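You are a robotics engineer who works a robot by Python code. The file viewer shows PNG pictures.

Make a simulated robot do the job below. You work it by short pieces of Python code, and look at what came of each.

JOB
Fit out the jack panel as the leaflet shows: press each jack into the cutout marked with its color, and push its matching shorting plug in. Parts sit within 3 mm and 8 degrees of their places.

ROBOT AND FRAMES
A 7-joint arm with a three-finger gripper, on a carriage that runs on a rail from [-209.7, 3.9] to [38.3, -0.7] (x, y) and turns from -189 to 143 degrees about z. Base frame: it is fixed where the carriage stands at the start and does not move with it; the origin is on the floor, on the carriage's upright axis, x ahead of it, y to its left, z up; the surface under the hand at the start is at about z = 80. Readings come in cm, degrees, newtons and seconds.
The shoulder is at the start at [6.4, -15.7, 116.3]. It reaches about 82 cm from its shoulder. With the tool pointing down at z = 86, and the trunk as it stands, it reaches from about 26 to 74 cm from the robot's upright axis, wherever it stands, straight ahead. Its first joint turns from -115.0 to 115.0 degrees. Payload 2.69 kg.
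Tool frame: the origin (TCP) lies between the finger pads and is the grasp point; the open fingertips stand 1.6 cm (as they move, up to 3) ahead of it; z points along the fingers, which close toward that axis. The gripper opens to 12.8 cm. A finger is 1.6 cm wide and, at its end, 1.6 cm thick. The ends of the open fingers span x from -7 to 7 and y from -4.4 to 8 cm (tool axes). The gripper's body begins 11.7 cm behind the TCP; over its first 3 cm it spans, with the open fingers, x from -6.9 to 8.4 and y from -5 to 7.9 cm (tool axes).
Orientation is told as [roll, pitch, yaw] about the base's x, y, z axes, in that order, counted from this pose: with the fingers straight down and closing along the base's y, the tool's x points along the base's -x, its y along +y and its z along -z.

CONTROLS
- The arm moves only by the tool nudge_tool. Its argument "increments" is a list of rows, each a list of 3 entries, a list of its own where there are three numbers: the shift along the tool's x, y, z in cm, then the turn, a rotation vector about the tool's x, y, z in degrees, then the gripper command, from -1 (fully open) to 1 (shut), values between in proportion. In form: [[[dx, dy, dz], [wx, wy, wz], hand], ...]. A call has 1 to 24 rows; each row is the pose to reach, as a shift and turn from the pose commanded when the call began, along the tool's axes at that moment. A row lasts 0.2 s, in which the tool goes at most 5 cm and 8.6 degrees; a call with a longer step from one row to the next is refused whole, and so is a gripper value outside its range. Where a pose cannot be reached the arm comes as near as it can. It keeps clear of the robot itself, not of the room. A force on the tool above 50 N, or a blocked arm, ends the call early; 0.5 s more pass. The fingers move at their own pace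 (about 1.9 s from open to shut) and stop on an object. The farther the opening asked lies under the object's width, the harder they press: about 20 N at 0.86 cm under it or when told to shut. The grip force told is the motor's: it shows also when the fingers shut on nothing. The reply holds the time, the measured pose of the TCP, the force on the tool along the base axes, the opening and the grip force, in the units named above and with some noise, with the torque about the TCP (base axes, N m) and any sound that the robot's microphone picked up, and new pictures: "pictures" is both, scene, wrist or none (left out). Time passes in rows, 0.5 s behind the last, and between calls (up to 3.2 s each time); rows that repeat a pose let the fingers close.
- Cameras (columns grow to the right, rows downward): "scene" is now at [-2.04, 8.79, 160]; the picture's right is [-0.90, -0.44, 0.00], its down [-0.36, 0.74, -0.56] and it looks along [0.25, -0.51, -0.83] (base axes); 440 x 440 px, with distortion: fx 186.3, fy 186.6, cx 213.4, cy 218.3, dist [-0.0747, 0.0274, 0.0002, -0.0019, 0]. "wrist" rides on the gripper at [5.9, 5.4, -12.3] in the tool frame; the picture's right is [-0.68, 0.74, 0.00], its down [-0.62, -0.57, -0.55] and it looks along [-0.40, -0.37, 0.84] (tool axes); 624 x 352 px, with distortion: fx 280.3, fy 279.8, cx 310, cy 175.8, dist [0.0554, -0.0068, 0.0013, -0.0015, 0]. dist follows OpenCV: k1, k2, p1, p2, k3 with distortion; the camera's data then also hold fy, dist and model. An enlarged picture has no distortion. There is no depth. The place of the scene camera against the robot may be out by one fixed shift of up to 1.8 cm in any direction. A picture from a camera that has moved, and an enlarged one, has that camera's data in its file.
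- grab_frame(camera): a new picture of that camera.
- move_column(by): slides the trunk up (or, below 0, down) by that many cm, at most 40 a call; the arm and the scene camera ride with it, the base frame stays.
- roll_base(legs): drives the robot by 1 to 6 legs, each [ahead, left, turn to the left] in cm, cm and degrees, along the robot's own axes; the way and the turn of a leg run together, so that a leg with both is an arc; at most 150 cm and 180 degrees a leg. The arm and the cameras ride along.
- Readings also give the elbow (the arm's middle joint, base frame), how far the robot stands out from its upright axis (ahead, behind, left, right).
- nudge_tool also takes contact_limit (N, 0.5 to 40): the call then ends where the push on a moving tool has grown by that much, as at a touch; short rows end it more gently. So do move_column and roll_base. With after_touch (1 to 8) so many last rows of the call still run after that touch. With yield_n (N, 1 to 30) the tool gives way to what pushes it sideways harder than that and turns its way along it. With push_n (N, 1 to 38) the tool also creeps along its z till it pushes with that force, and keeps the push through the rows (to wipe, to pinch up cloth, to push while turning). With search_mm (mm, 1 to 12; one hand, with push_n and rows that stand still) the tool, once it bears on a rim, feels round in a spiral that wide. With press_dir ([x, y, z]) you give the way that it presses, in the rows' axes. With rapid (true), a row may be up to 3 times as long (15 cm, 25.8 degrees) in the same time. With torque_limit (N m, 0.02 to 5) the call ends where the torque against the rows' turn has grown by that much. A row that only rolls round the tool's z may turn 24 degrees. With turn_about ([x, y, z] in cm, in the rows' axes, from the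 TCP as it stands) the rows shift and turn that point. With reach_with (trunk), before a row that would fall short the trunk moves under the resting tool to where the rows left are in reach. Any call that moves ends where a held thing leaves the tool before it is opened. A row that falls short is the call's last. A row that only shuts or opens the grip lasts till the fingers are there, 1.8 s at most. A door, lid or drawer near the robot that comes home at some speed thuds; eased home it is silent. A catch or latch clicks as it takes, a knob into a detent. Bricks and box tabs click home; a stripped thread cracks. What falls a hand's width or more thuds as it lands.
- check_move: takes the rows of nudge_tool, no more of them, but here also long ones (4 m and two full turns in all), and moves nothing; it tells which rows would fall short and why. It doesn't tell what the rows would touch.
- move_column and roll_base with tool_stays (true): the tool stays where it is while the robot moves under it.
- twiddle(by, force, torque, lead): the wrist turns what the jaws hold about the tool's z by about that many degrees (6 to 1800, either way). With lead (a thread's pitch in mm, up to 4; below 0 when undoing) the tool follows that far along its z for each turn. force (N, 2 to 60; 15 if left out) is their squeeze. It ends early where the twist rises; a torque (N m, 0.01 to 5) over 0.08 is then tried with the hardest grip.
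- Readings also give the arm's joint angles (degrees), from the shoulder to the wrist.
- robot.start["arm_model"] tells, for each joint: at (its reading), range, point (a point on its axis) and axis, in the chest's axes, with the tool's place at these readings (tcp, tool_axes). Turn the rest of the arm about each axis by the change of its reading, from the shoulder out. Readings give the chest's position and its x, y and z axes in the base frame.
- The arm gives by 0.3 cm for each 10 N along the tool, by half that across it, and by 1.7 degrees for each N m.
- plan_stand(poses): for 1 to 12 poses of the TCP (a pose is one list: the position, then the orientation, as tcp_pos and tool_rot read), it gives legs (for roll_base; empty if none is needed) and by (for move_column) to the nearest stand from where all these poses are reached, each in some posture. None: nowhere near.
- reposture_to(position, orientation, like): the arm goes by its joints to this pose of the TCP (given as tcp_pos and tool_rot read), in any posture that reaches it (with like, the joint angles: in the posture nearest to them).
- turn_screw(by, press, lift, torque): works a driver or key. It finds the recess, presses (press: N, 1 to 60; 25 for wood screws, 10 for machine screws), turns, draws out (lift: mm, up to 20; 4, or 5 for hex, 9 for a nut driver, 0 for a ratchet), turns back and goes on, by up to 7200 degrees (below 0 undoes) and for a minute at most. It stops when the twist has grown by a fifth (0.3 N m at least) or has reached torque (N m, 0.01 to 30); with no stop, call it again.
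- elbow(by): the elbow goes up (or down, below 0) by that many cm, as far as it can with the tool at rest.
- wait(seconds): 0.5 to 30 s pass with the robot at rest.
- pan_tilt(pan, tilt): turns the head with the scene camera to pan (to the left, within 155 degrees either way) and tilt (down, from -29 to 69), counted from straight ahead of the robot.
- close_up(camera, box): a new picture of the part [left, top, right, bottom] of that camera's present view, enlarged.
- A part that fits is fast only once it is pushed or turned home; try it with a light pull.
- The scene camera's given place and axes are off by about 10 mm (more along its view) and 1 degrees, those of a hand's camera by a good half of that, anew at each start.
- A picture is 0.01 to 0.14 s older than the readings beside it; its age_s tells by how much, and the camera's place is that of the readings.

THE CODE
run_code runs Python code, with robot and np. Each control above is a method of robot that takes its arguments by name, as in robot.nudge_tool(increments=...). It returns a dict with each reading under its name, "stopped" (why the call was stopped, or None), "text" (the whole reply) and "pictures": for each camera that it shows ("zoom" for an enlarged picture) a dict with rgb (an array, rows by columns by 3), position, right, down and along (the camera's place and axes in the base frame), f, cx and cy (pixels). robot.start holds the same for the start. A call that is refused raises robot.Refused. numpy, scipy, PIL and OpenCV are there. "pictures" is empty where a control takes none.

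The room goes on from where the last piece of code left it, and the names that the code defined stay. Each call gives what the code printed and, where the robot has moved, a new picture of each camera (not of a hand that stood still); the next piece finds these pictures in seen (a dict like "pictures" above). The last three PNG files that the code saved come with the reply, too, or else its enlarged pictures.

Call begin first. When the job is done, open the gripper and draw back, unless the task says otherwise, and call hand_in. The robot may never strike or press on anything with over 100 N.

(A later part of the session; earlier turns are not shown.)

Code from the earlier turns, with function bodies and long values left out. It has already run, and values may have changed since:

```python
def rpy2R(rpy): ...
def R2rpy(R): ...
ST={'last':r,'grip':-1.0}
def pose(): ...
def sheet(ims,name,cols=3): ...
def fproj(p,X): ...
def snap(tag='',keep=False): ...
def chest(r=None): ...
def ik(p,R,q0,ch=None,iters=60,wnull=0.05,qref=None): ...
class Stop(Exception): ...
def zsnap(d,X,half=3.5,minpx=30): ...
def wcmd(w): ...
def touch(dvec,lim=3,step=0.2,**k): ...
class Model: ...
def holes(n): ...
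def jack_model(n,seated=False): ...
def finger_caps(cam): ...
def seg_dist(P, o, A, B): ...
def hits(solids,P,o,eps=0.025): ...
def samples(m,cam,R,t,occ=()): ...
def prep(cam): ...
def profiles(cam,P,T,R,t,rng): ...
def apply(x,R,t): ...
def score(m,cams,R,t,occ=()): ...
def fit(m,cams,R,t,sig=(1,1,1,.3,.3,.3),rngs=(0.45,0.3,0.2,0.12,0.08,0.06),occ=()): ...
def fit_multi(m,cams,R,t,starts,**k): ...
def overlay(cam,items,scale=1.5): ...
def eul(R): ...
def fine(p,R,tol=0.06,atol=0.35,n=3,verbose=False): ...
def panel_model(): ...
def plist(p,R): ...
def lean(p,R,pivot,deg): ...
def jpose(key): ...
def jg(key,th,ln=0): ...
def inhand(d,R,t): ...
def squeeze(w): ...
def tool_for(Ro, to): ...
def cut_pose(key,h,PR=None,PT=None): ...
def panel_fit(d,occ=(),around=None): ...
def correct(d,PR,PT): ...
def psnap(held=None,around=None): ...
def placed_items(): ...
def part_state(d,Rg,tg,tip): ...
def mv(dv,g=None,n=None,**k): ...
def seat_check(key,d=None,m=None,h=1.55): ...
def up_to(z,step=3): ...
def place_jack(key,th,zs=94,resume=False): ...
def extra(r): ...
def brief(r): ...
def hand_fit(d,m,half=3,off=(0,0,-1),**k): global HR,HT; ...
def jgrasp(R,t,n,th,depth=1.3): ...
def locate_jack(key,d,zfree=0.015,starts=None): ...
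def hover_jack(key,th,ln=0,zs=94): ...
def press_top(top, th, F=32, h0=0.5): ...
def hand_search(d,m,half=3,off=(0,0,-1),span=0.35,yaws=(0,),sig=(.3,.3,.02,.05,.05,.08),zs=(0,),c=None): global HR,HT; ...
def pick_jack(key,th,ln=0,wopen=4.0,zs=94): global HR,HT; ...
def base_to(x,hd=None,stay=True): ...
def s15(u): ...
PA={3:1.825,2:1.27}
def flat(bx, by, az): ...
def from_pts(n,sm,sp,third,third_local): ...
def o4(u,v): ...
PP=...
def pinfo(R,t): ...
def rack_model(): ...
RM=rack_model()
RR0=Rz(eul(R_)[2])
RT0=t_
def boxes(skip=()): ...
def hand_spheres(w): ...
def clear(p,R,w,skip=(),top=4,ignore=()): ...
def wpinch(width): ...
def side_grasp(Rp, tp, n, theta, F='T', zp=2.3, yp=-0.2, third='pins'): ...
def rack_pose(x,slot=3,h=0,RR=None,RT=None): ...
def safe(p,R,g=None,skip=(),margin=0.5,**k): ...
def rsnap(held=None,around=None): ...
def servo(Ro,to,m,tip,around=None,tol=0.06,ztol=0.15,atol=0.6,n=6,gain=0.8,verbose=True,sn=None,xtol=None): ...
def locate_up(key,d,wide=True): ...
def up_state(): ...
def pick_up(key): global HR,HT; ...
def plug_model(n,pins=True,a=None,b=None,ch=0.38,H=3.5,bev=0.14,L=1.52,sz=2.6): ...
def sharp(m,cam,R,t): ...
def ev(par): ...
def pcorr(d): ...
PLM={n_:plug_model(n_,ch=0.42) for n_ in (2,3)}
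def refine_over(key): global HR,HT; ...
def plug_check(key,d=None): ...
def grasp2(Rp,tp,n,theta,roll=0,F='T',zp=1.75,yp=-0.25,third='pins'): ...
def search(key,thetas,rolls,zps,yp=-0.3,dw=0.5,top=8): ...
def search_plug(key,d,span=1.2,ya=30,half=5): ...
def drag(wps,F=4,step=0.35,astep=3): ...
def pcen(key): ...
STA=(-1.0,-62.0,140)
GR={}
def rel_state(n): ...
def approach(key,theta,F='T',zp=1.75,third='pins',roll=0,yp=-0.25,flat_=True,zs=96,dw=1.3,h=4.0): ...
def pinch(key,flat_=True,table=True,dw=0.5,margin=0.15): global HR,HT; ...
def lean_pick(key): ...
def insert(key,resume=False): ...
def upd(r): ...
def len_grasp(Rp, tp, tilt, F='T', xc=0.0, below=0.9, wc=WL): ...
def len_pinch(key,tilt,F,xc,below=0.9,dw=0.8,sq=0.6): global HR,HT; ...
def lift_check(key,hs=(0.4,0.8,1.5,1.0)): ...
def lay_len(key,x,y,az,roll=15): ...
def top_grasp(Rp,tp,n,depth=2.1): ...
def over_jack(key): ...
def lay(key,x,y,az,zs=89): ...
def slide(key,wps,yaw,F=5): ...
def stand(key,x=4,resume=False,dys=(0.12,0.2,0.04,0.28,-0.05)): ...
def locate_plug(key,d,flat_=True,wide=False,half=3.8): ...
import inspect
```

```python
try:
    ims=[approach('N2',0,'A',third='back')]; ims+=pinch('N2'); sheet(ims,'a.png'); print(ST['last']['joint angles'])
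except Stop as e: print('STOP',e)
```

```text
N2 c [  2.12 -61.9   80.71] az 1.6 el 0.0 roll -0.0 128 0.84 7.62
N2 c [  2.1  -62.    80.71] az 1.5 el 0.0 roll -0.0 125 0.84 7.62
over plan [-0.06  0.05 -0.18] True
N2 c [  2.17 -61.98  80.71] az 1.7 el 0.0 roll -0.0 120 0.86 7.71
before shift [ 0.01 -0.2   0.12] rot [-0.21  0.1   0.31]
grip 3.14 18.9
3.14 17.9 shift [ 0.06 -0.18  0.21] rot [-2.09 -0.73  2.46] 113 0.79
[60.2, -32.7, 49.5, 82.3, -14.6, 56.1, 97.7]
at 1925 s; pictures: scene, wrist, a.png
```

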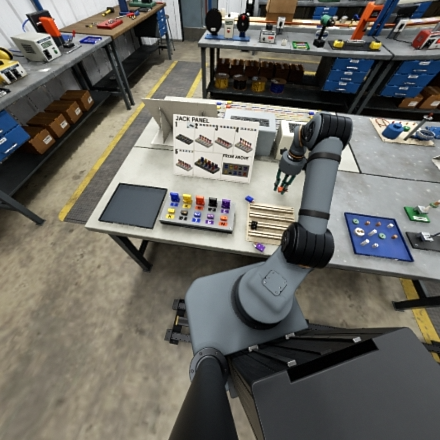

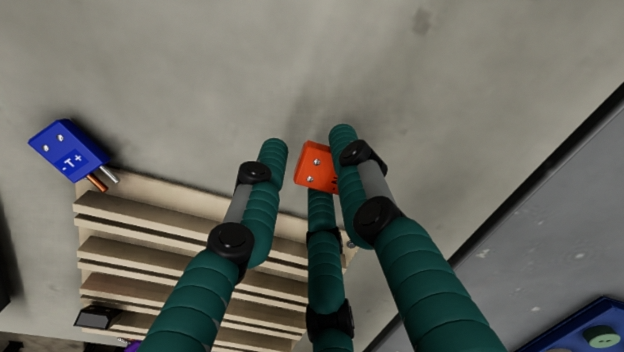

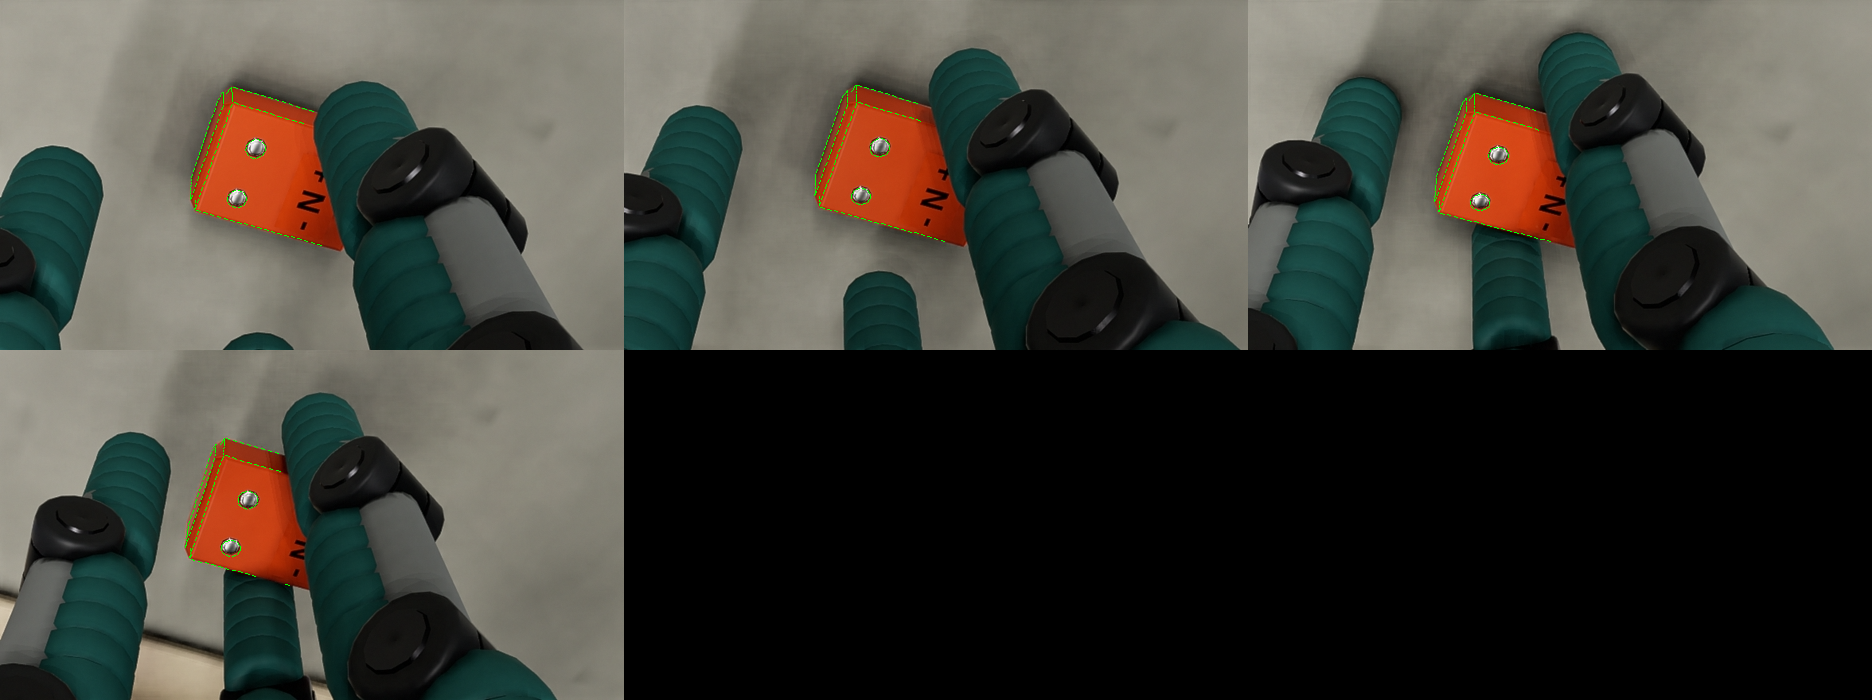

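```python
try:
    ims=lay('N2',*STA,zs=87); sheet(ims,'a.png'); print(ST['last']['joint angles'])
    p,R=grasp2(*PP['N2'],2,55,0,'T',2.3,-0.3,'pins'); print(p,R2rpy(R),clear(p,R,wpinch(2*PA[2])+0.5,[],5))
    q=ik(p,R,np.array(ST['last']['joint angles'],float),iters=100); print(q)
except Stop as e: print('STOP',e)
```

```text
laid (array([-0.05, -0.01, -0.08]), array([ 0.03, -0.07,  0.2 ])) True
N2 c [ -1.   -62.01  80.7 ] az 138.4 el -0.0 roll 0.0 125 0.82 7.52
[63.5, -31.5, 54.0, 72.2, -18.9, 66.6, -46.9]
[ -2.2  -60.94  83.21] [  55.      0.   -131.57] [(0.03, 'table', 'tips'), (0.22, 'N2', 'B'), (0.89, 'table', 'Bkn'), (1.98, 'N2pins', 'Btip'), (2.63, 'plate', 'Akn')]
(array([ 39.25,  34.53,  66.28,  90.86,  45.99,  72.74, -84.52]), np.float64(2.4613922385709617e-14), np.float64(2.5458597785563476e-14))
at 1939 s; pictures: scene, wrist, a.png
```

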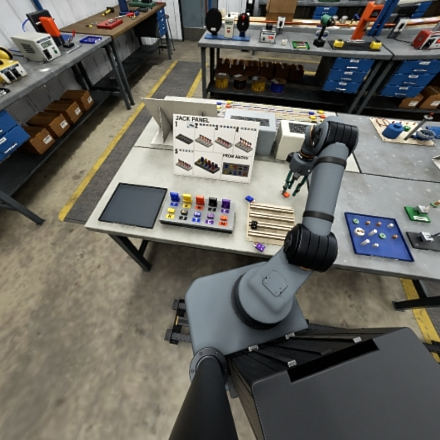

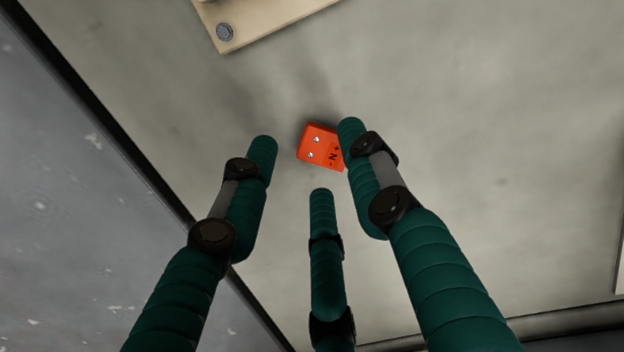

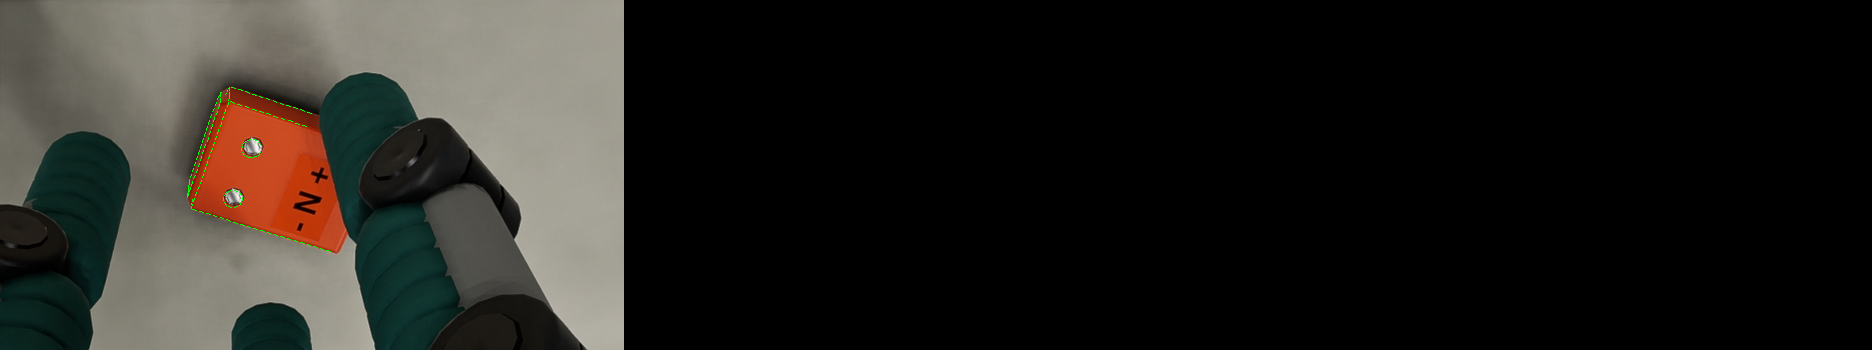

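```python
try:
    ims=lean_pick('N2'); sheet(ims,'a.png'); print(ST['last']['joint angles'],ST['last']['elbow'] if 'elbow' in ST['last'] else '')
except Stop as e: print('STOP',e)
```

```text
N2 c [ -1.08 -62.03  80.7 ] az 138.1 el 0.0 roll -0.0 81 0.96 7.92
N2 c [ -1.11 -62.07  80.7 ] az 138.1 el 0.0 roll 0.0 160 0.78 7.59
over plan [-0.06 -0.01  0.3 ] True
N2 c [ -1.08 -62.06  80.7 ] az 138.4 el 0.0 roll 0.0 150 0.79 7.52
before shift [ 0.1   0.31 -0.04] rot [ 0.26 -0.13 -0.45]
grip 3.01 19.6
3.01 20.2 shift [-0.05  0.29 -0.09] rot [-0.18  0.12 -0.49] 137 0.84
[94.1, -40.8, 61.4, 90.8, 63.4, 64.2, -73.8] [-11.95, -33.54, 121.68]
at 1967 s; pictures: scene, wrist, a.png
```

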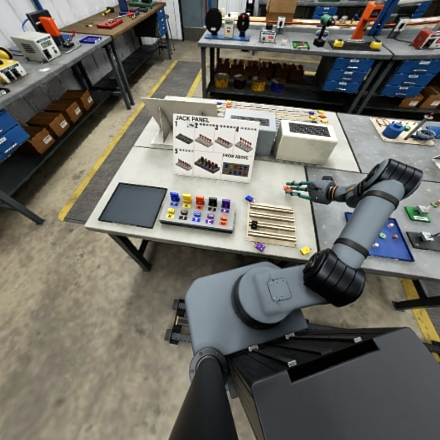

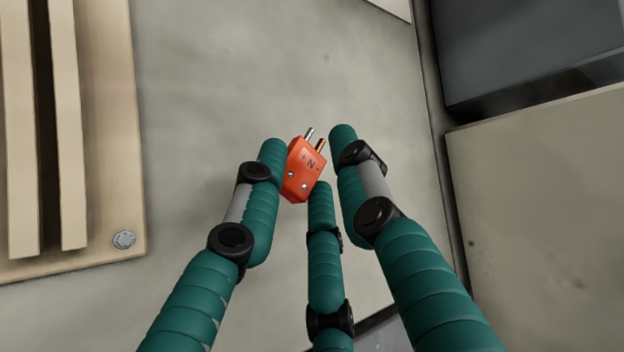

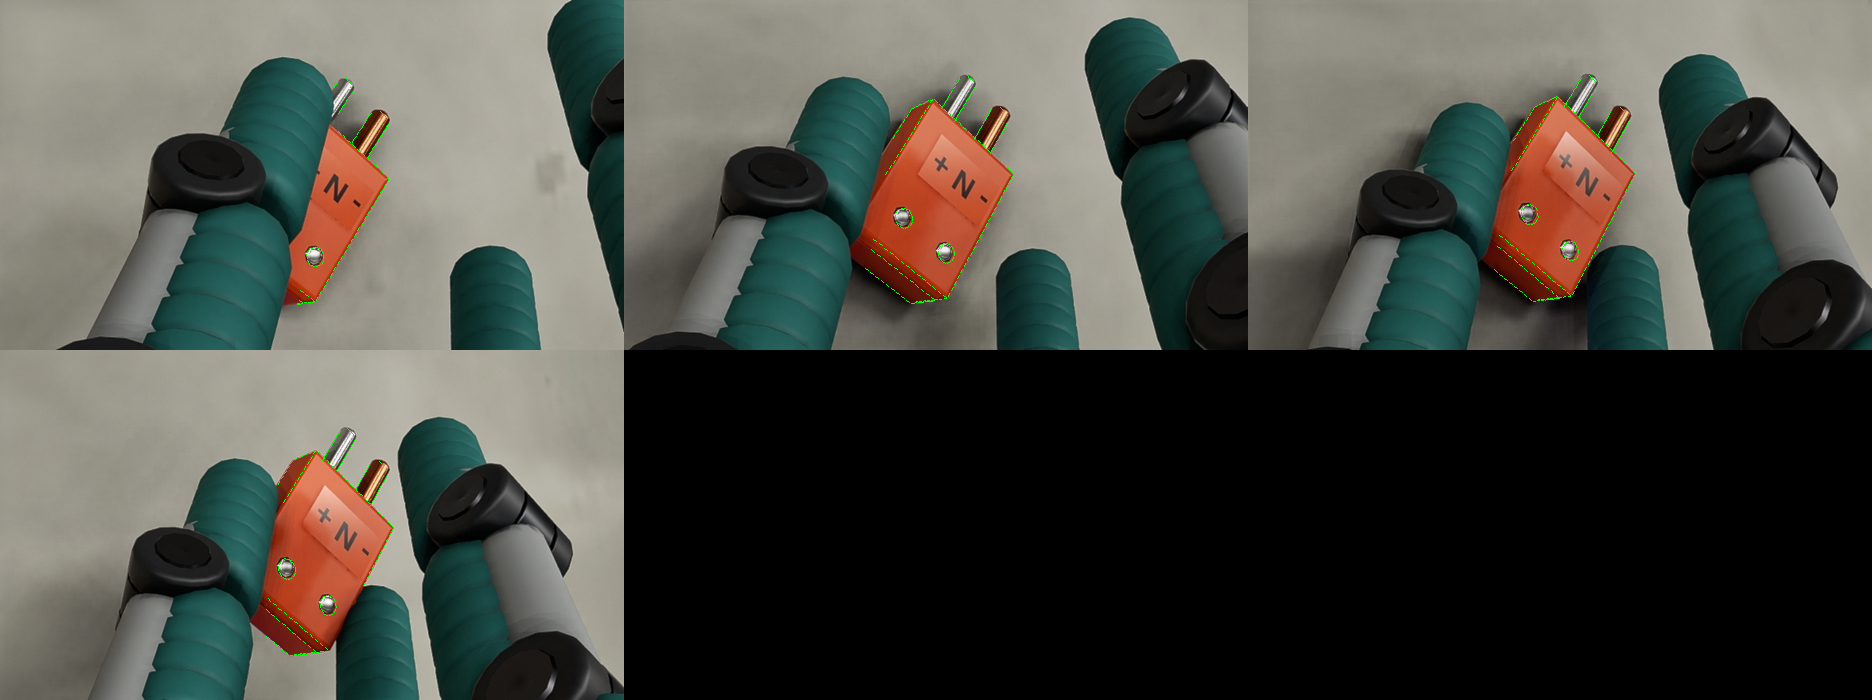

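```python
try:
    ims=stand('N2',dys=(0.1,0.04,0.16,0.1,0.22,-0.03)); sheet(ims,'a.png'); print(ST['last']['joint angles'])
except Stop as e: print('STOP',e)
```

```text
over rack shift [-0.04  0.29 -0.07] rot [0.19 0.61 0.74] 141 0.98 [-0.08  0.21 -0.03]
servo 4 err [ 0.02 -0.01  0.11] rot [-0.2   0.03 -0.11]
in rack 0.1 [ 0.01  0.04 -0.01] [-0.09  0.03  0.5 ] 1.0
N2 [  3.84 -51.2   82.41] [-0.41  0.24 -2.13] 216 0.82 7.14
[63.3, -38.7, 28.8, 114.0, -11.2, 43.5, -13.1]
at 2004 s; pictures: scene, wrist, a.png
```

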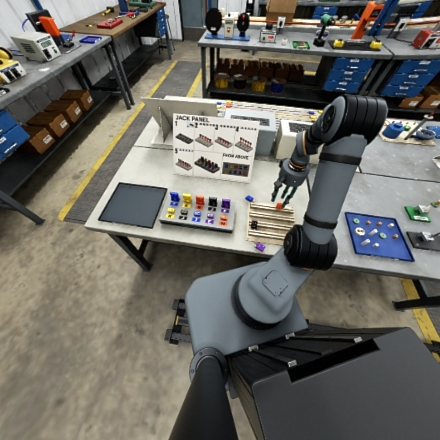

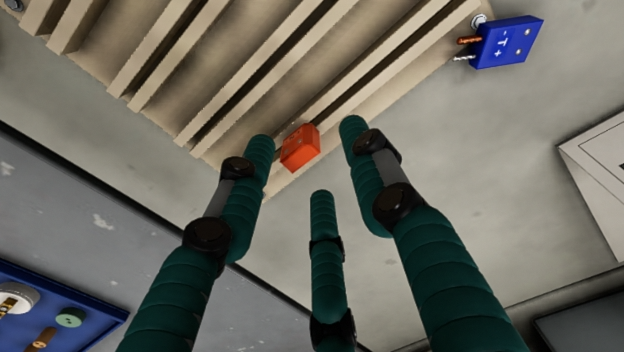

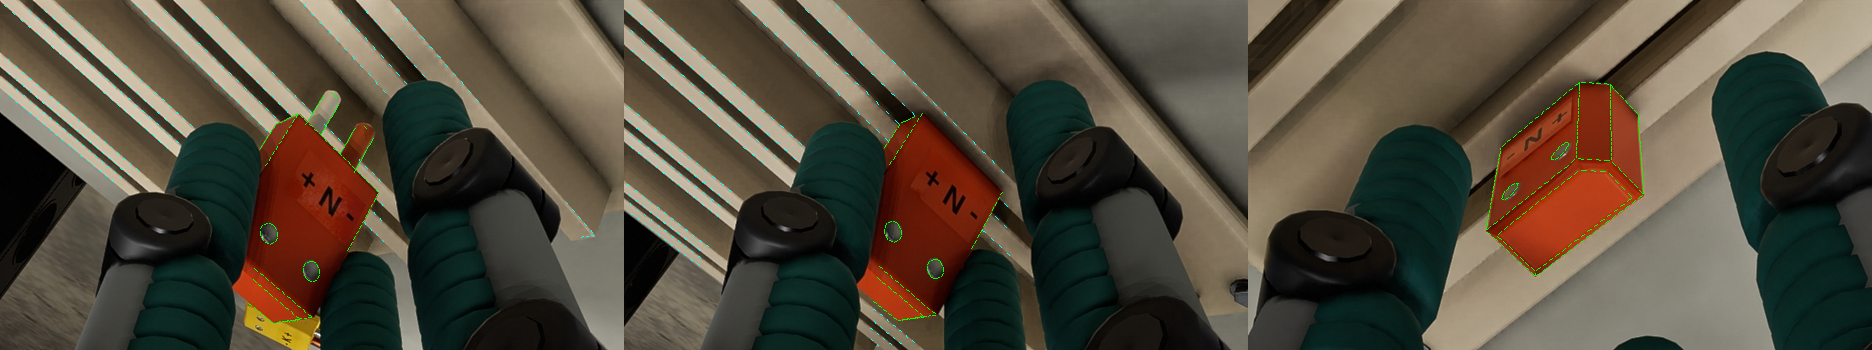

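```python
try:
    ims=pick_up('N2'); sheet(ims,'a.png'); print(ST['last']['joint angles'])
except Stop as e: print('STOP',e)
```

```text
N2 [  3.82 -51.2   82.41] [-0.21  0.04 -2.83] 186 0.74 7.4
before [-0.03 -0.77  4.16] [-0.4   0.09 -0.55]
  1.57 17.4 [-0.04 -0.74  4.16] [-0.22  0.03 -1.35] 72 0.81
  1.55 17.3 [-0.04 -0.74  4.16] [-0.28  0.3  -1.18] 72 0.74
[65.7, -41.4, 28.5, 112.4, -11.8, 45.7, -11.8]
at 2023 s; pictures: scene, wrist, a.png
```

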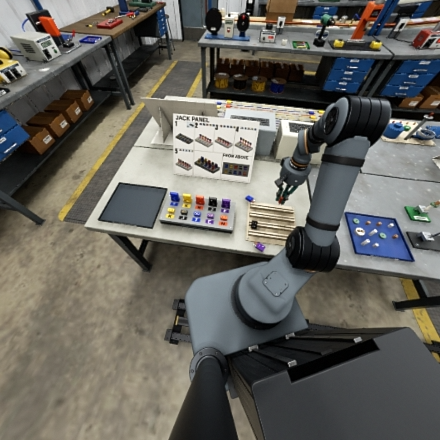

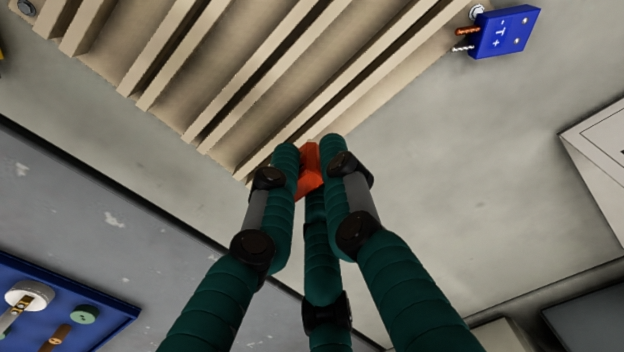

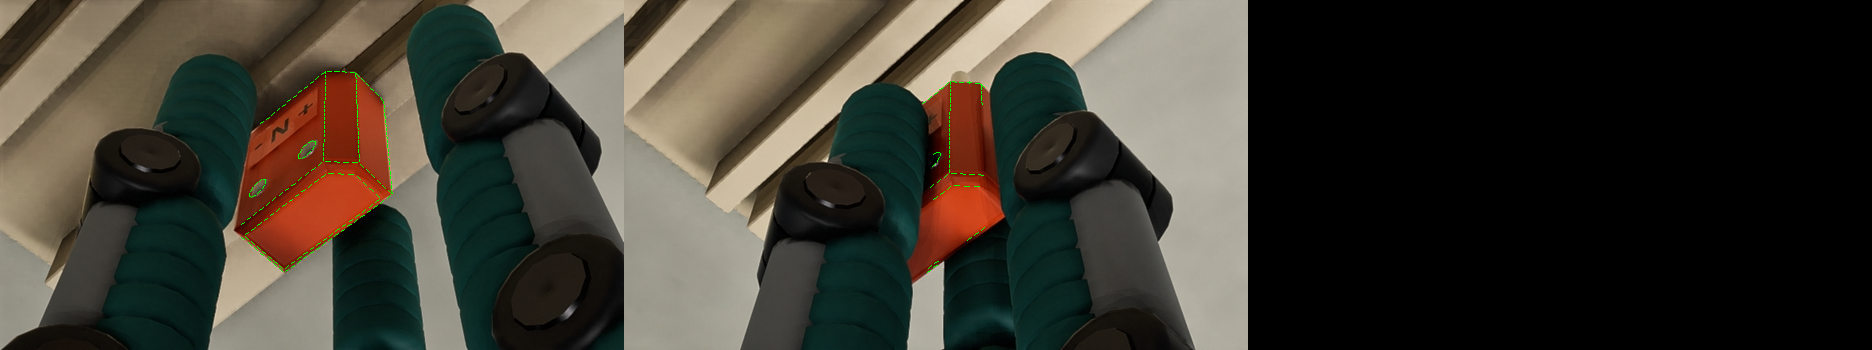

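```python
try:
    ims=insert('N2'); sheet(ims,'a.png'); print(ST['last']['joint angles'])
except Stop as e: print('STOP',e)
```

```text
lifted 1.51 [-0.04 -0.75  4.16] [-0.14  0.32 -0.77] 65 0.82
over jack 1.54 [-0.05 -0.74  4.16] [-0.4   0.37 -0.94] 63 0.75 [-0.16  0.05 -0.02]
in hand [-0.02 -0.73  4.13] [-0.35  0.36 -1.57] {'n': 73, 'inl': 0.71, 'sd': array([0.03, 0.01, 0.04, 0.28, 0.56, 0.97])}
jack [-0.07  0.01  0.  ] [ 0.01 -0.   -1.39] 135 0.87
servo 4 err [-0.01 -0.02  0.  ] rot [-0.    0.21  0.54]
 first push [ 0.   -0.   -0.59] [-0.28 -0.2  -0.48] [-0.59, -2.84, 2.8] False
   ## 2051.2 heard: snap
 second push [ 0.   -0.    0.01] [-0.14 -0.16 -0.58] [-0.17, -0.63, -0.06] True
t 2062.1 pos [29.14, -40.18, 91.8] rot [0.0, -0.1, -61.1] F [0.6, -0.4, 4.5] T [0.02, -0.02, 0.04] w 0.32 0.0 stop stopped in row 15: the force on the tool changed by as much as was ask
N2 plug offset [-0.04  0.02 -0.  ] [ 0.27  0.35 -1.25] 217 0.79
[41.3, -61.4, 11.7, 130.7, -11.3, 43.6, 2.0]
at 2064 s; pictures: scene, wrist, a.png
```

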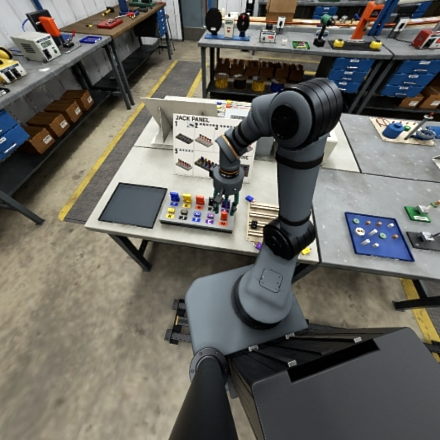

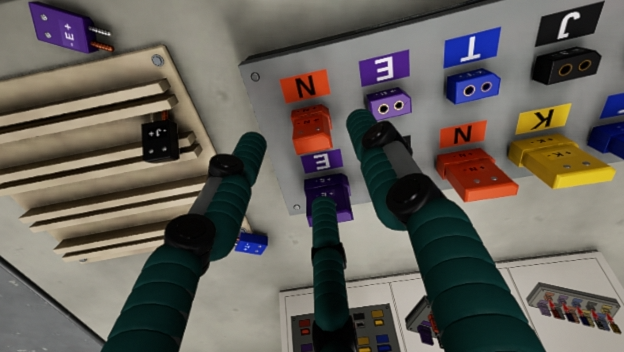

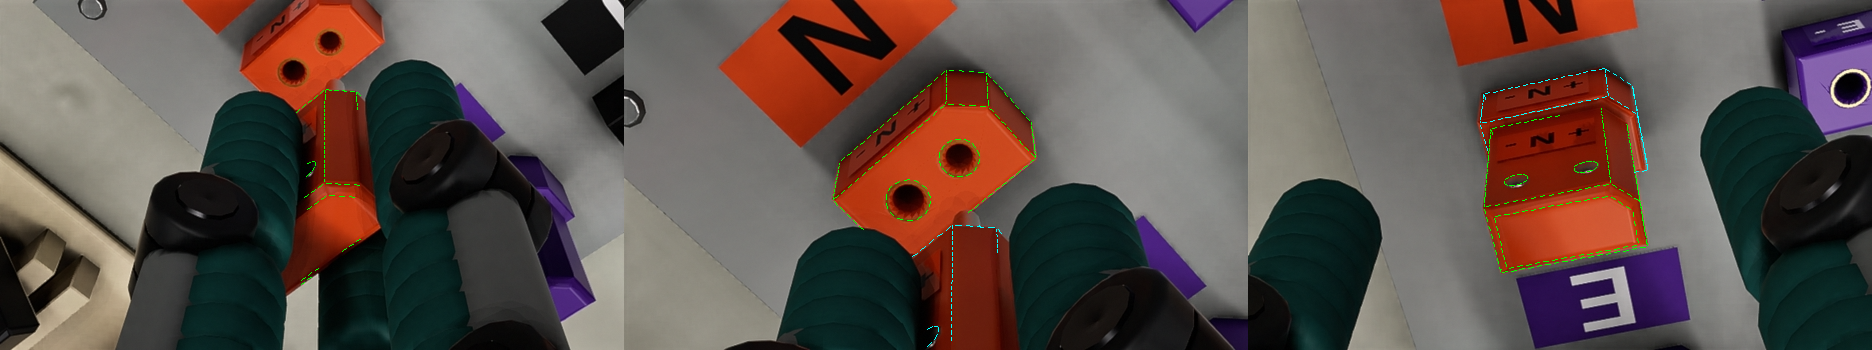

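```python
try:
    up_to(99); safe([14,-44,99],rpy2R([0,0,-90])); base_to(-12)
    cc,az=pcen('E2'); safe([cc[0],cc[1],96],rpy2R([0,0,-90]),g=wcmd(6)); safe([cc[0],cc[1],90],rpy2R([0,0,-90]))
    print(ST['last']['joint angles'])
    d=snap(); ims=[search_plug('E2',d,1.0,20)[2]]; sheet(ims,'a.png')
except Stop as e: print('STOP',e)
```

```text
base [-12.09, 0.33, -68.7] [25.3, -49.9, 18.4, 104.8, -18.2, 66.9, 28.2] [13.59, -44.27, 99.2] None
[27.2, -74.6, 16.6, 137.0, -7.6, 30.5, 60.9]
E2 c [ 12.23 -30.27  80.7 ] az 151.0 el -0.0 roll 0.0 208 0.87 7.79
at 2076 s; pictures: scene, wrist, a.png
```

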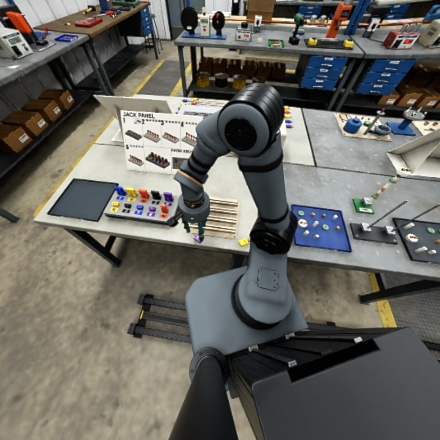

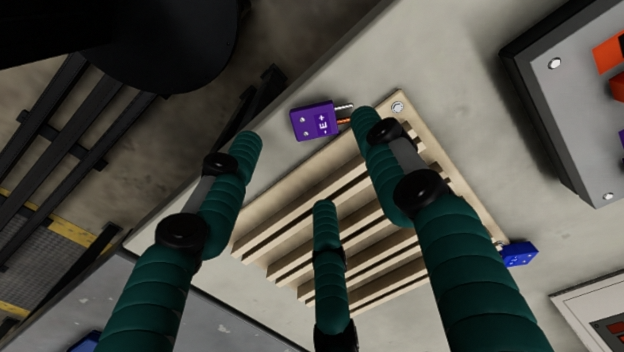

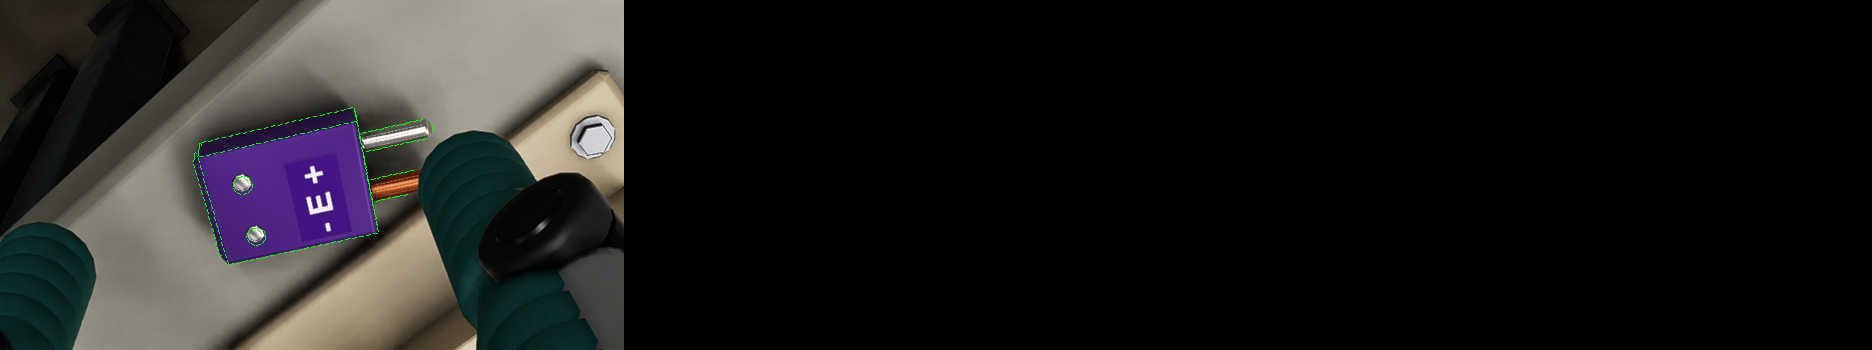

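```python
for th,third,zp in [(0,'back',1.75),(0,'back',2.1),(0,'back',2.4),(55,'pins',2.3),(55,'pins',2.5)]:
    for dw in (0.5,0.9):
        p,R=grasp2(*PP['E2'],2,th,0,'T',zp,-0.3,third); print(th,third,zp,dw,p,R2rpy(R),clear(p,R,wpinch(2*PA[2])+dw,['E2'],4))
```

```text
0 back 1.75 0.5 [ 11.19 -29.7   83.14] [ 0.    0.   60.99] [(-0.1, 'plate', 'Atip'), (0.12, 'table', 'tips'), (1.31, 'rail', 'Akn'), (2.27, 'table', 'Tkn')]
0 back 1.75 0.9 [ 11.19 -29.7   83.14] [ 0.    0.   60.99] [(-0.29, 'plate', 'Atip'), (0.1, 'table', 'tips'), (1.12, 'rail', 'Akn'), (2.25, 'table', 'Tkn')]
0 back 2.1 0.5 [ 10.88 -29.53  83.14] [ 0.    0.   60.99] [(0.06, 'plate', 'Atip'), (0.12, 'table', 'tips'), (1.45, 'rail', 'Akn'), (2.27, 'table', 'Akn')]
0 back 2.1 0.9 [ 10.88 -29.53  83.14] [ 0.    0.   60.99] [(-0.14, 'plate', 'Atip'), (0.1, 'table', 'tips'), (1.27, 'rail', 'Akn'), (2.25, 'table', 'Akn')]
0 back 2.4 0.5 [ 10.62 -29.38  83.14] [ 0.    0.   60.99] [(0.12, 'table', 'tips'), (0.2, 'plate', 'Atip'), (1.58, 'rail', 'Akn'), (2.27, 'table', 'Akn')]
0 back 2.4 0.9 [ 10.62 -29.38  83.14] [ 0.    0.   60.99] [(-0.0, 'plate', 'Atip'), (0.1, 'table', 'tips'), (1.39, 'rail', 'Akn'), (2.25, 'table', 'Akn')]
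55 pins 2.3 0.5 [ 10.82 -29.49  83.21] [  55.      0.   -119.01] [(0.03, 'table', 'tips'), (0.21, 'plate', 'Btip'), (0.89, 'table', 'Bkn'), (2.3, 'rail', 'Btip')]
55 pins 2.3 0.9 [ 10.82 -29.49  83.21] [  55.      0.   -119.01] [(-0.06, 'table', 'tips'), (0.07, 'plate', 'Btip'), (0.8, 'table', 'Bkn'), (2.17, 'rail', 'Btip')]
55 pins 2.5 0.5 [ 10.65 -29.4   83.21] [  55.      0.   -119.01] [(0.03, 'table', 'tips'), (0.31, 'plate', 'Btip'), (0.89, 'table', 'Bkn'), (2.39, 'rail', 'Btip')]
55 pins 2.5 0.9 [ 10.65 -29.4   83.21] [  55.      0.   -119.01] [(-0.06, 'table', 'tips'), (0.17, 'plate', 'Btip'), (0.8, 'table', 'Bkn'), (2.26, 'rail', 'Btip')]
at 2076 s; pictures: none, as the robot has not moved
```

```python
try:
    ims=[approach('E2',0,'A',zp=2.4,third='back')]; ims+=pinch('E2'); sheet(ims,'a.png'); print(ST['last']['joint angles'])
except Stop as e: print('STOP',e)
```

```text
E2 c [ 12.15 -30.24  80.7 ] az 151.3 el -0.0 roll 0.0 108 0.84 7.14
E2 c [ 12.17 -30.31  80.7 ] az 151.2 el -0.0 roll 0.0 110 0.83 7.02
over plan [ 0.02 -0.    0.49] True
E2 c [ 12.14 -30.24  80.7 ] az 151.4 el -0.0 roll -0.0 103 0.82 6.66
STOP too high
at 2089 s; pictures: scene, wrist, a.png
```

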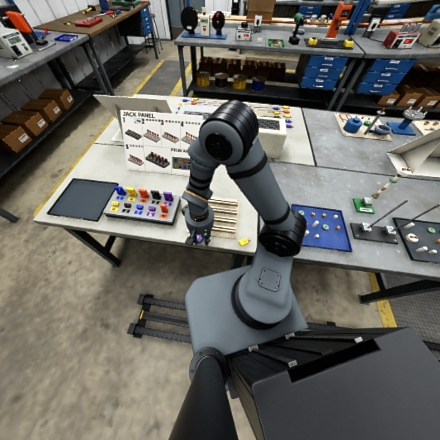

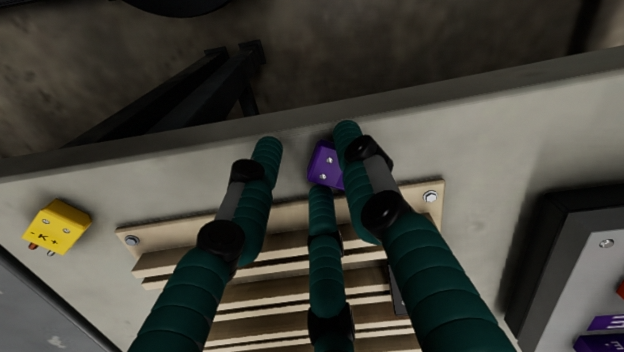

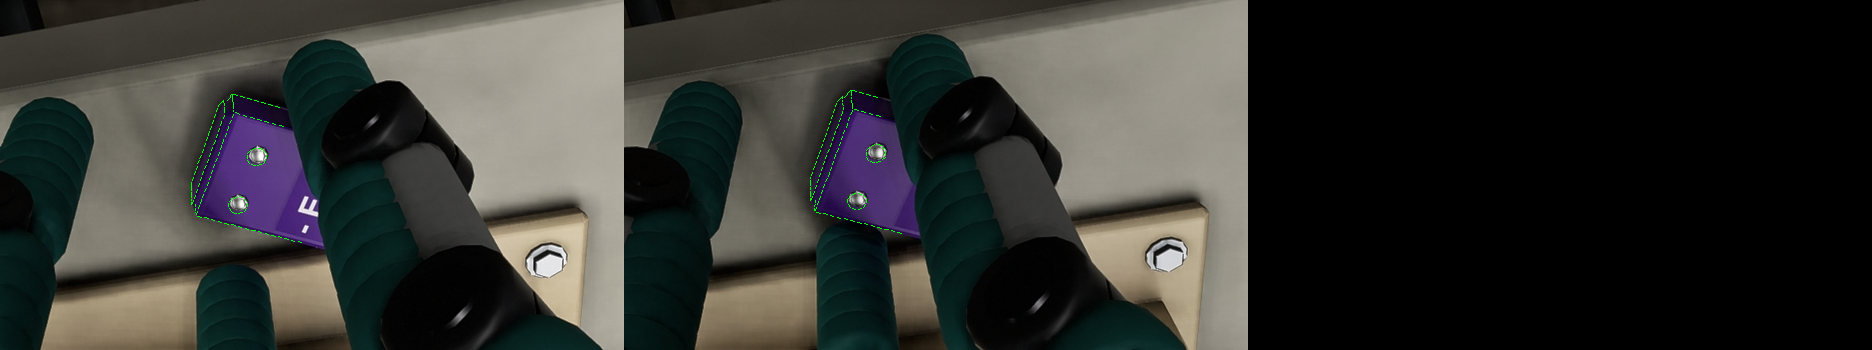

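```python
r=upd(robot.wait(seconds=1)); print(r['text'][:700]); d=snap(); 
C_,rad,nm=hand_spheres(ST['last']['grip_width']); X=C_@d['Rt'].T+d['pt']; i=nm.index('Btip'); print(X[i],clear(d['pt'],d['Rt'],ST['last']['grip_width'],[],5))
d2=rsnap(); print(d2['corr']); c=zsnap(d2,X[i],3); sheet([overlay(c,[(PLM[2],*PP['E2']),(RM,RR0,RT0)],1)],'a.png')
```

```text
t: 2089.9
tcp_pos: [10.52, -29.39, 83.64]
tool_rot: [-0.1, -0.1, -59.1]
ft_force: [0.1, -0.5, -0.5]
mean force: [-0.08, -0.04, 0.06]
ft_torque: [-0.02, 0.04, -0.02]
grip_width: 3.64
grip_force: 0.1
joint angles: [35.9, -84.6, 30.5, 137.4, -4.0, 13.9, 36.5]
elbow: [2.76, -26.58, 133.72]
trunk travel left (down, up): [-72.4, 26.6]
robot x, y, heading: [-12.09, 0.32, -68.7]
stands out: [42.4, 95.4, 70.6, 206.5]
chest position: [-12.08, 0.23, 110.65]
chest axes: [[0.3673, -0.9301, 0.0], [0.9301, 0.3673, 0.0], [0.0, 0.0, 1.0]]
head pan, tilt: [-15.1, 58.0]
[ 10.61 -32.05  81.42] [(0.14, 'E2', 'Ttip'), (0.35, 'plate', 'Btip'), (0.56, 'table', 'tips'), (1.76, 'rail', 'Bkn'), (1.83, 'E2pins', 'Ttip')]
[-0.02 -0.06 -0.  ]
at 2091 s; pictures: scene, wrist, a.png
```

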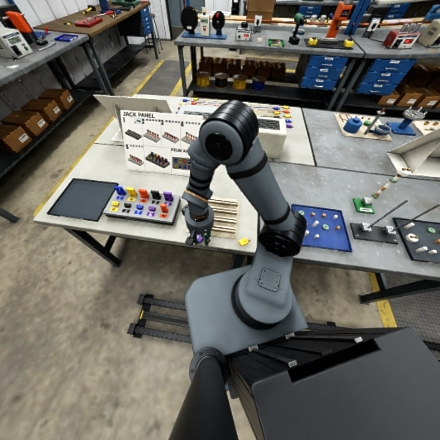

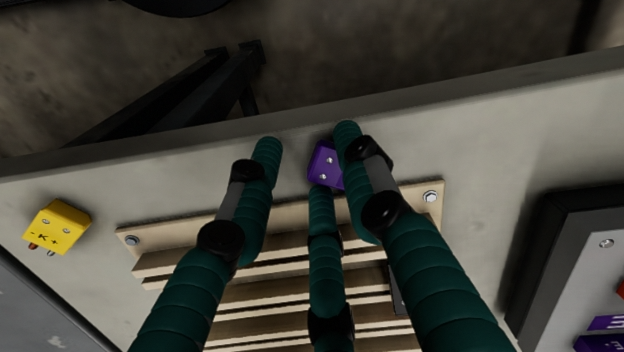

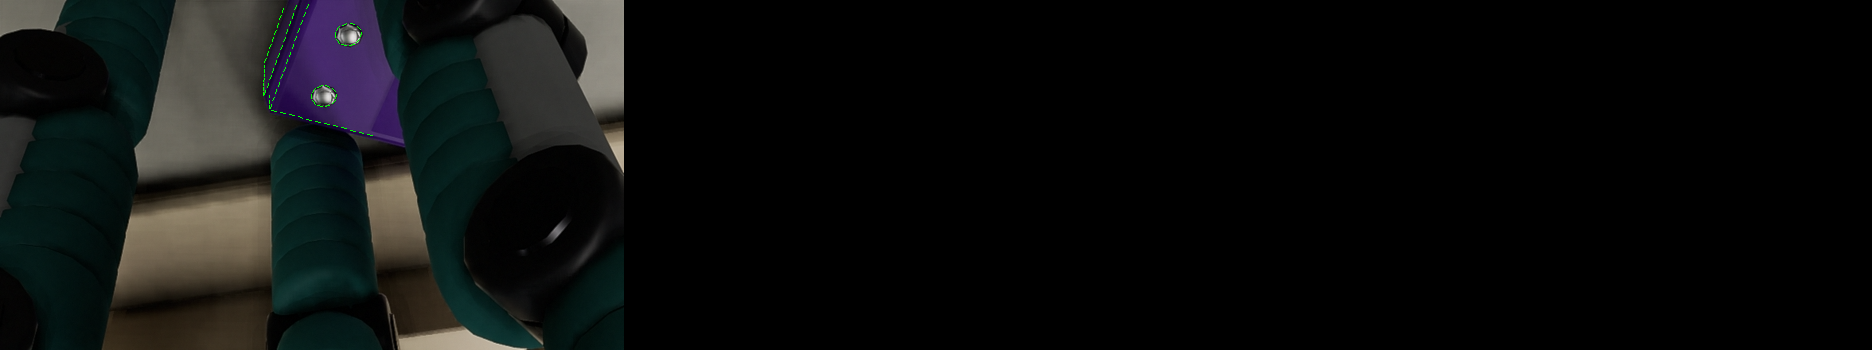

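```python
p,R=grasp2(*PP['E2'],2,**GR); d=snap(); print(d['pt']-p)
r=touch([p[0]-d['pt'][0],p[1]-d['pt'][1],-0.9],3,0.07); brief(r); print(r['text'][:300]); d=snap(); print(d['pt']-p,r['mean force'] if 'mean force' in r else '')
R_,t_,im=locate_plug('E2',d); sheet([im],'a.png')
```

```text
[ 0.06 -0.08  0.49]
t 2092.6 pos [10.52, -29.36, 83.64] rot [-0.1, -0.1, -59.1] F [-0.7, -0.3, 0.6] T [0.02, 0.02, 0.01] w 3.64 0.2 stop stopped in row 3: the force on the tool changed by as much as was aske
t: 2092.6
tcp_pos: [10.52, -29.36, 83.64]
tool_rot: [-0.1, -0.1, -59.1]
ft_force: [-0.7, -0.3, 0.6]
ft_torque: [0.02, 0.02, 0.01]
grip_width: 3.64
grip_force: 0.2
joint angles: [35.9, -84.6, 30.5, 137.5, -4.1, 13.8, 36.6]
elbow: [2.76, -26.58, 133.72]
joints allow a turn about the tool's z of: [140.
[ 0.06 -0.05  0.49] 
E2 c [ 12.14 -30.23  80.7 ] az 151.6 el -0.0 roll 0.0 105 0.84 6.88
at 2093 s; pictures: scene, wrist, a.png
```

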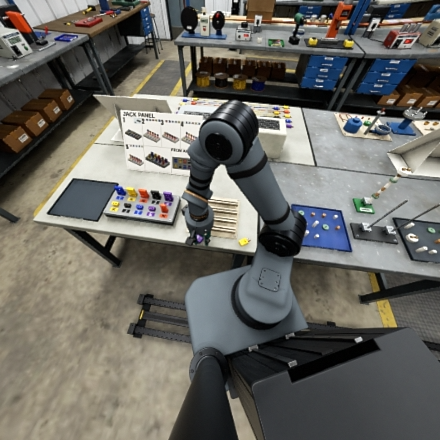

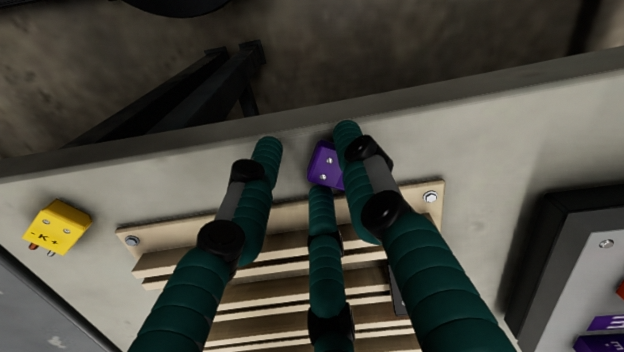

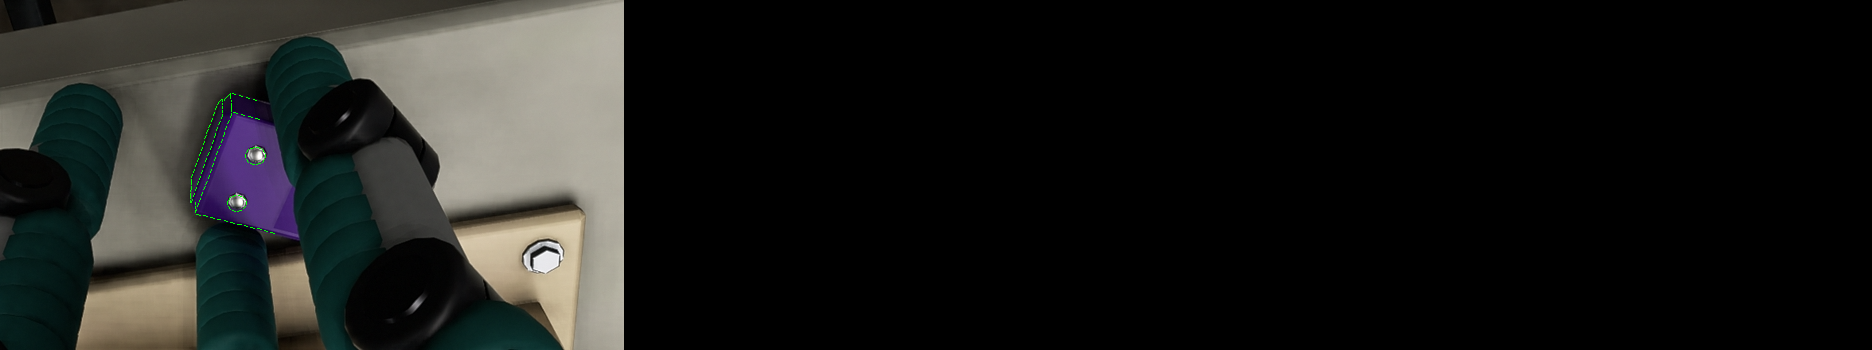

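```python
d=snap(); c=zsnap(d,PP['E2'][1]+PP['E2'][0][:,2]*1.0,3.8); print(c.keys(), c['rgb'].shape)
def bp(c,u,v,z):
    dr=np.array(c['along'])+np.array(c['right'])*(u-c['cx'])/c['f']+np.array(c['down'])*(v-c['cy'])/c['f']; p=np.array(c['position']); return p+dr*(z-p[2])/dr[2]
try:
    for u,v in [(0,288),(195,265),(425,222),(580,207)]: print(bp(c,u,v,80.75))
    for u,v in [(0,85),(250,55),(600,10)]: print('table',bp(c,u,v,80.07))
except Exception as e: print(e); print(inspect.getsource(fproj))
print(RT0+RR0@[-10.5,10.7,-1.65])
```

```text
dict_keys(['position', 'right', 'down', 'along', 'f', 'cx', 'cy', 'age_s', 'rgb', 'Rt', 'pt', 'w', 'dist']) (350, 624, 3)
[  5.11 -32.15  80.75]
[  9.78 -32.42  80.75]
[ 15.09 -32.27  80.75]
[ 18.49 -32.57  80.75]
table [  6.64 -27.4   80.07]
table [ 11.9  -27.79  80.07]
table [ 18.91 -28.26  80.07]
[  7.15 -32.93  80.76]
at 2094 s; pictures: scene, wrist, 3495_zoom.png
```

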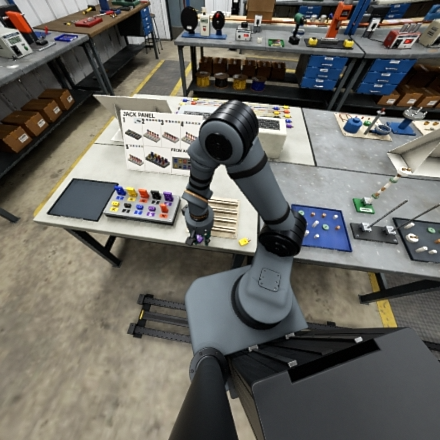

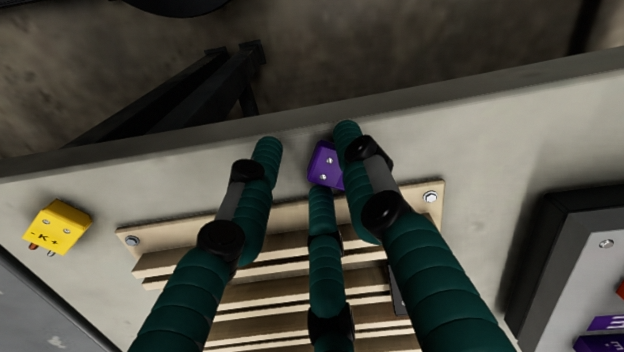

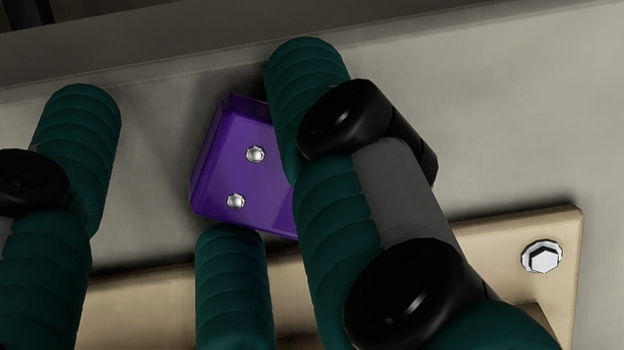

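```python
try:
    s=np.array([np.cos(np.radians(61.5)),np.sin(np.radians(61.5)),0])
    r=touch(s*0.62,4,0.08); brief(r)
    r=touch([0,0,-0.9],3,0.07); brief(r); d=snap(); R_,t_,im=locate_plug('E2',d,wide=True); p,R=grasp2(*PP['E2'],2,**GR); print(d['pt']-p,R2rpy(R),R2rpy(d['Rt']))
    HR,HT=inhand(d,R_,t_); print(rel_state(2)); sheet([im],'a.png')
except Stop as e: print('STOP',e)
```

```text
t 2095.6 pos [10.89, -28.81, 83.57] rot [-0.2, -0.1, -59.1] F [-0.5, -0.8, 0.4] T [0.01, -0.01, -0.03] w 3.64 0.0 stop 
t 2098.4 pos [10.88, -28.85, 83.02] rot [-0.1, -0.1, -59.1] F [1.4, 0.0, 0.5] T [0.02, 0.0, 0.01] w 3.64 0.0 stop stopped in row 11: the force on the tool changed by as much as was ask
E2 c [ 12.44 -29.88  80.71] az 152.1 el 0.0 roll -0.0 75 0.67 5.14
[ 0.03  0.16 -0.18] [  0.     0.   -57.92] [ -0.08  -0.1  -59.16]
shift [-0.07 -0.18 -0.05] rot [ 0.05 -1.24 -0.11]
at 2099 s; pictures: scene, wrist, a.png
```

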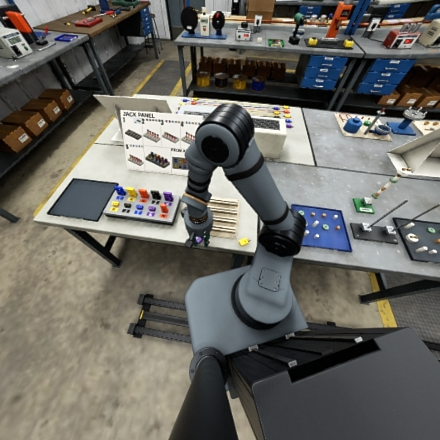

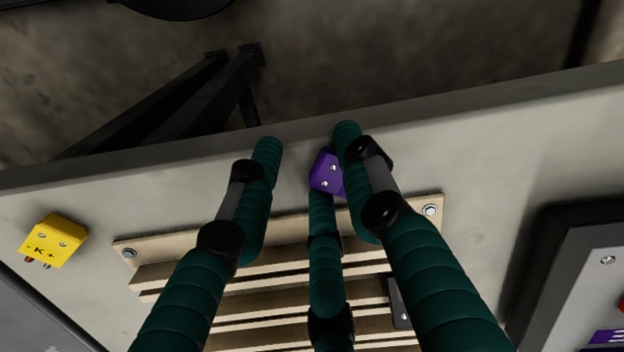

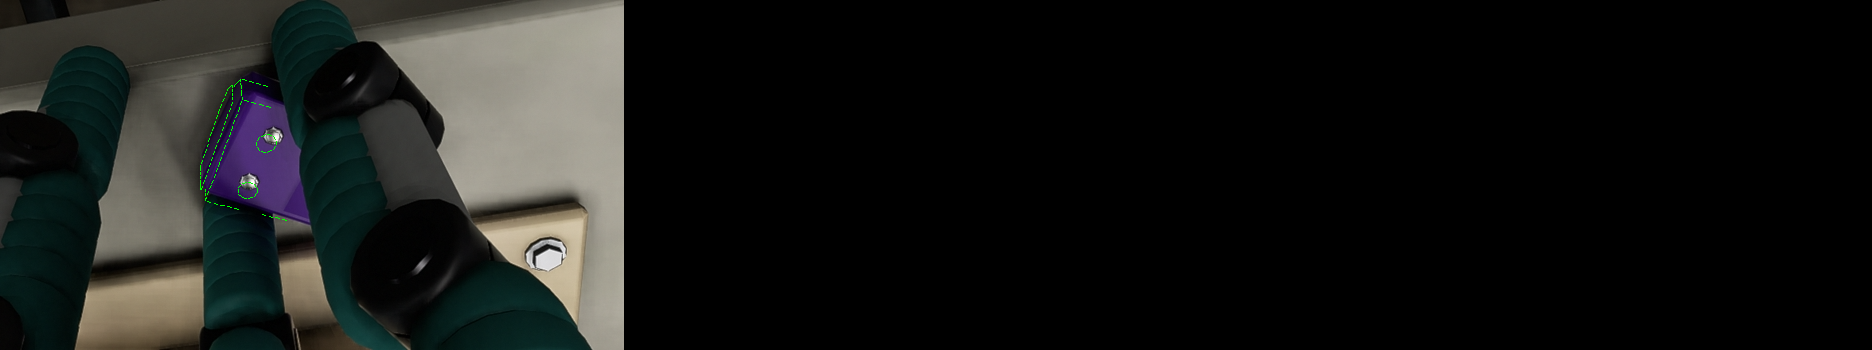

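```python
try:
    d=snap(); R_,t_,im=search_plug('E2',d,0.6,15); p,R=grasp2(*PP['E2'],2,**GR); print(d['pt']-p,R2rpy(R),R2rpy(d['Rt']))
    HR,HT=inhand(d,R_,t_); print(rel_state(2)); sheet([im],'a.png')
except Stop as e: print('STOP',e)
```

```text
E2 c [ 12.53 -29.83  80.71] az 144.5 el 0.0 roll -0.0 90 0.73 6.79
[-0.18 -0.1  -0.18] [  0.     0.   -65.53] [ -0.08  -0.1  -59.16]
shift [-0.22 -0.18 -0.08] rot [ 0.06  6.37 -0.11]
at 2099 s; pictures: scene, wrist, a.png
```

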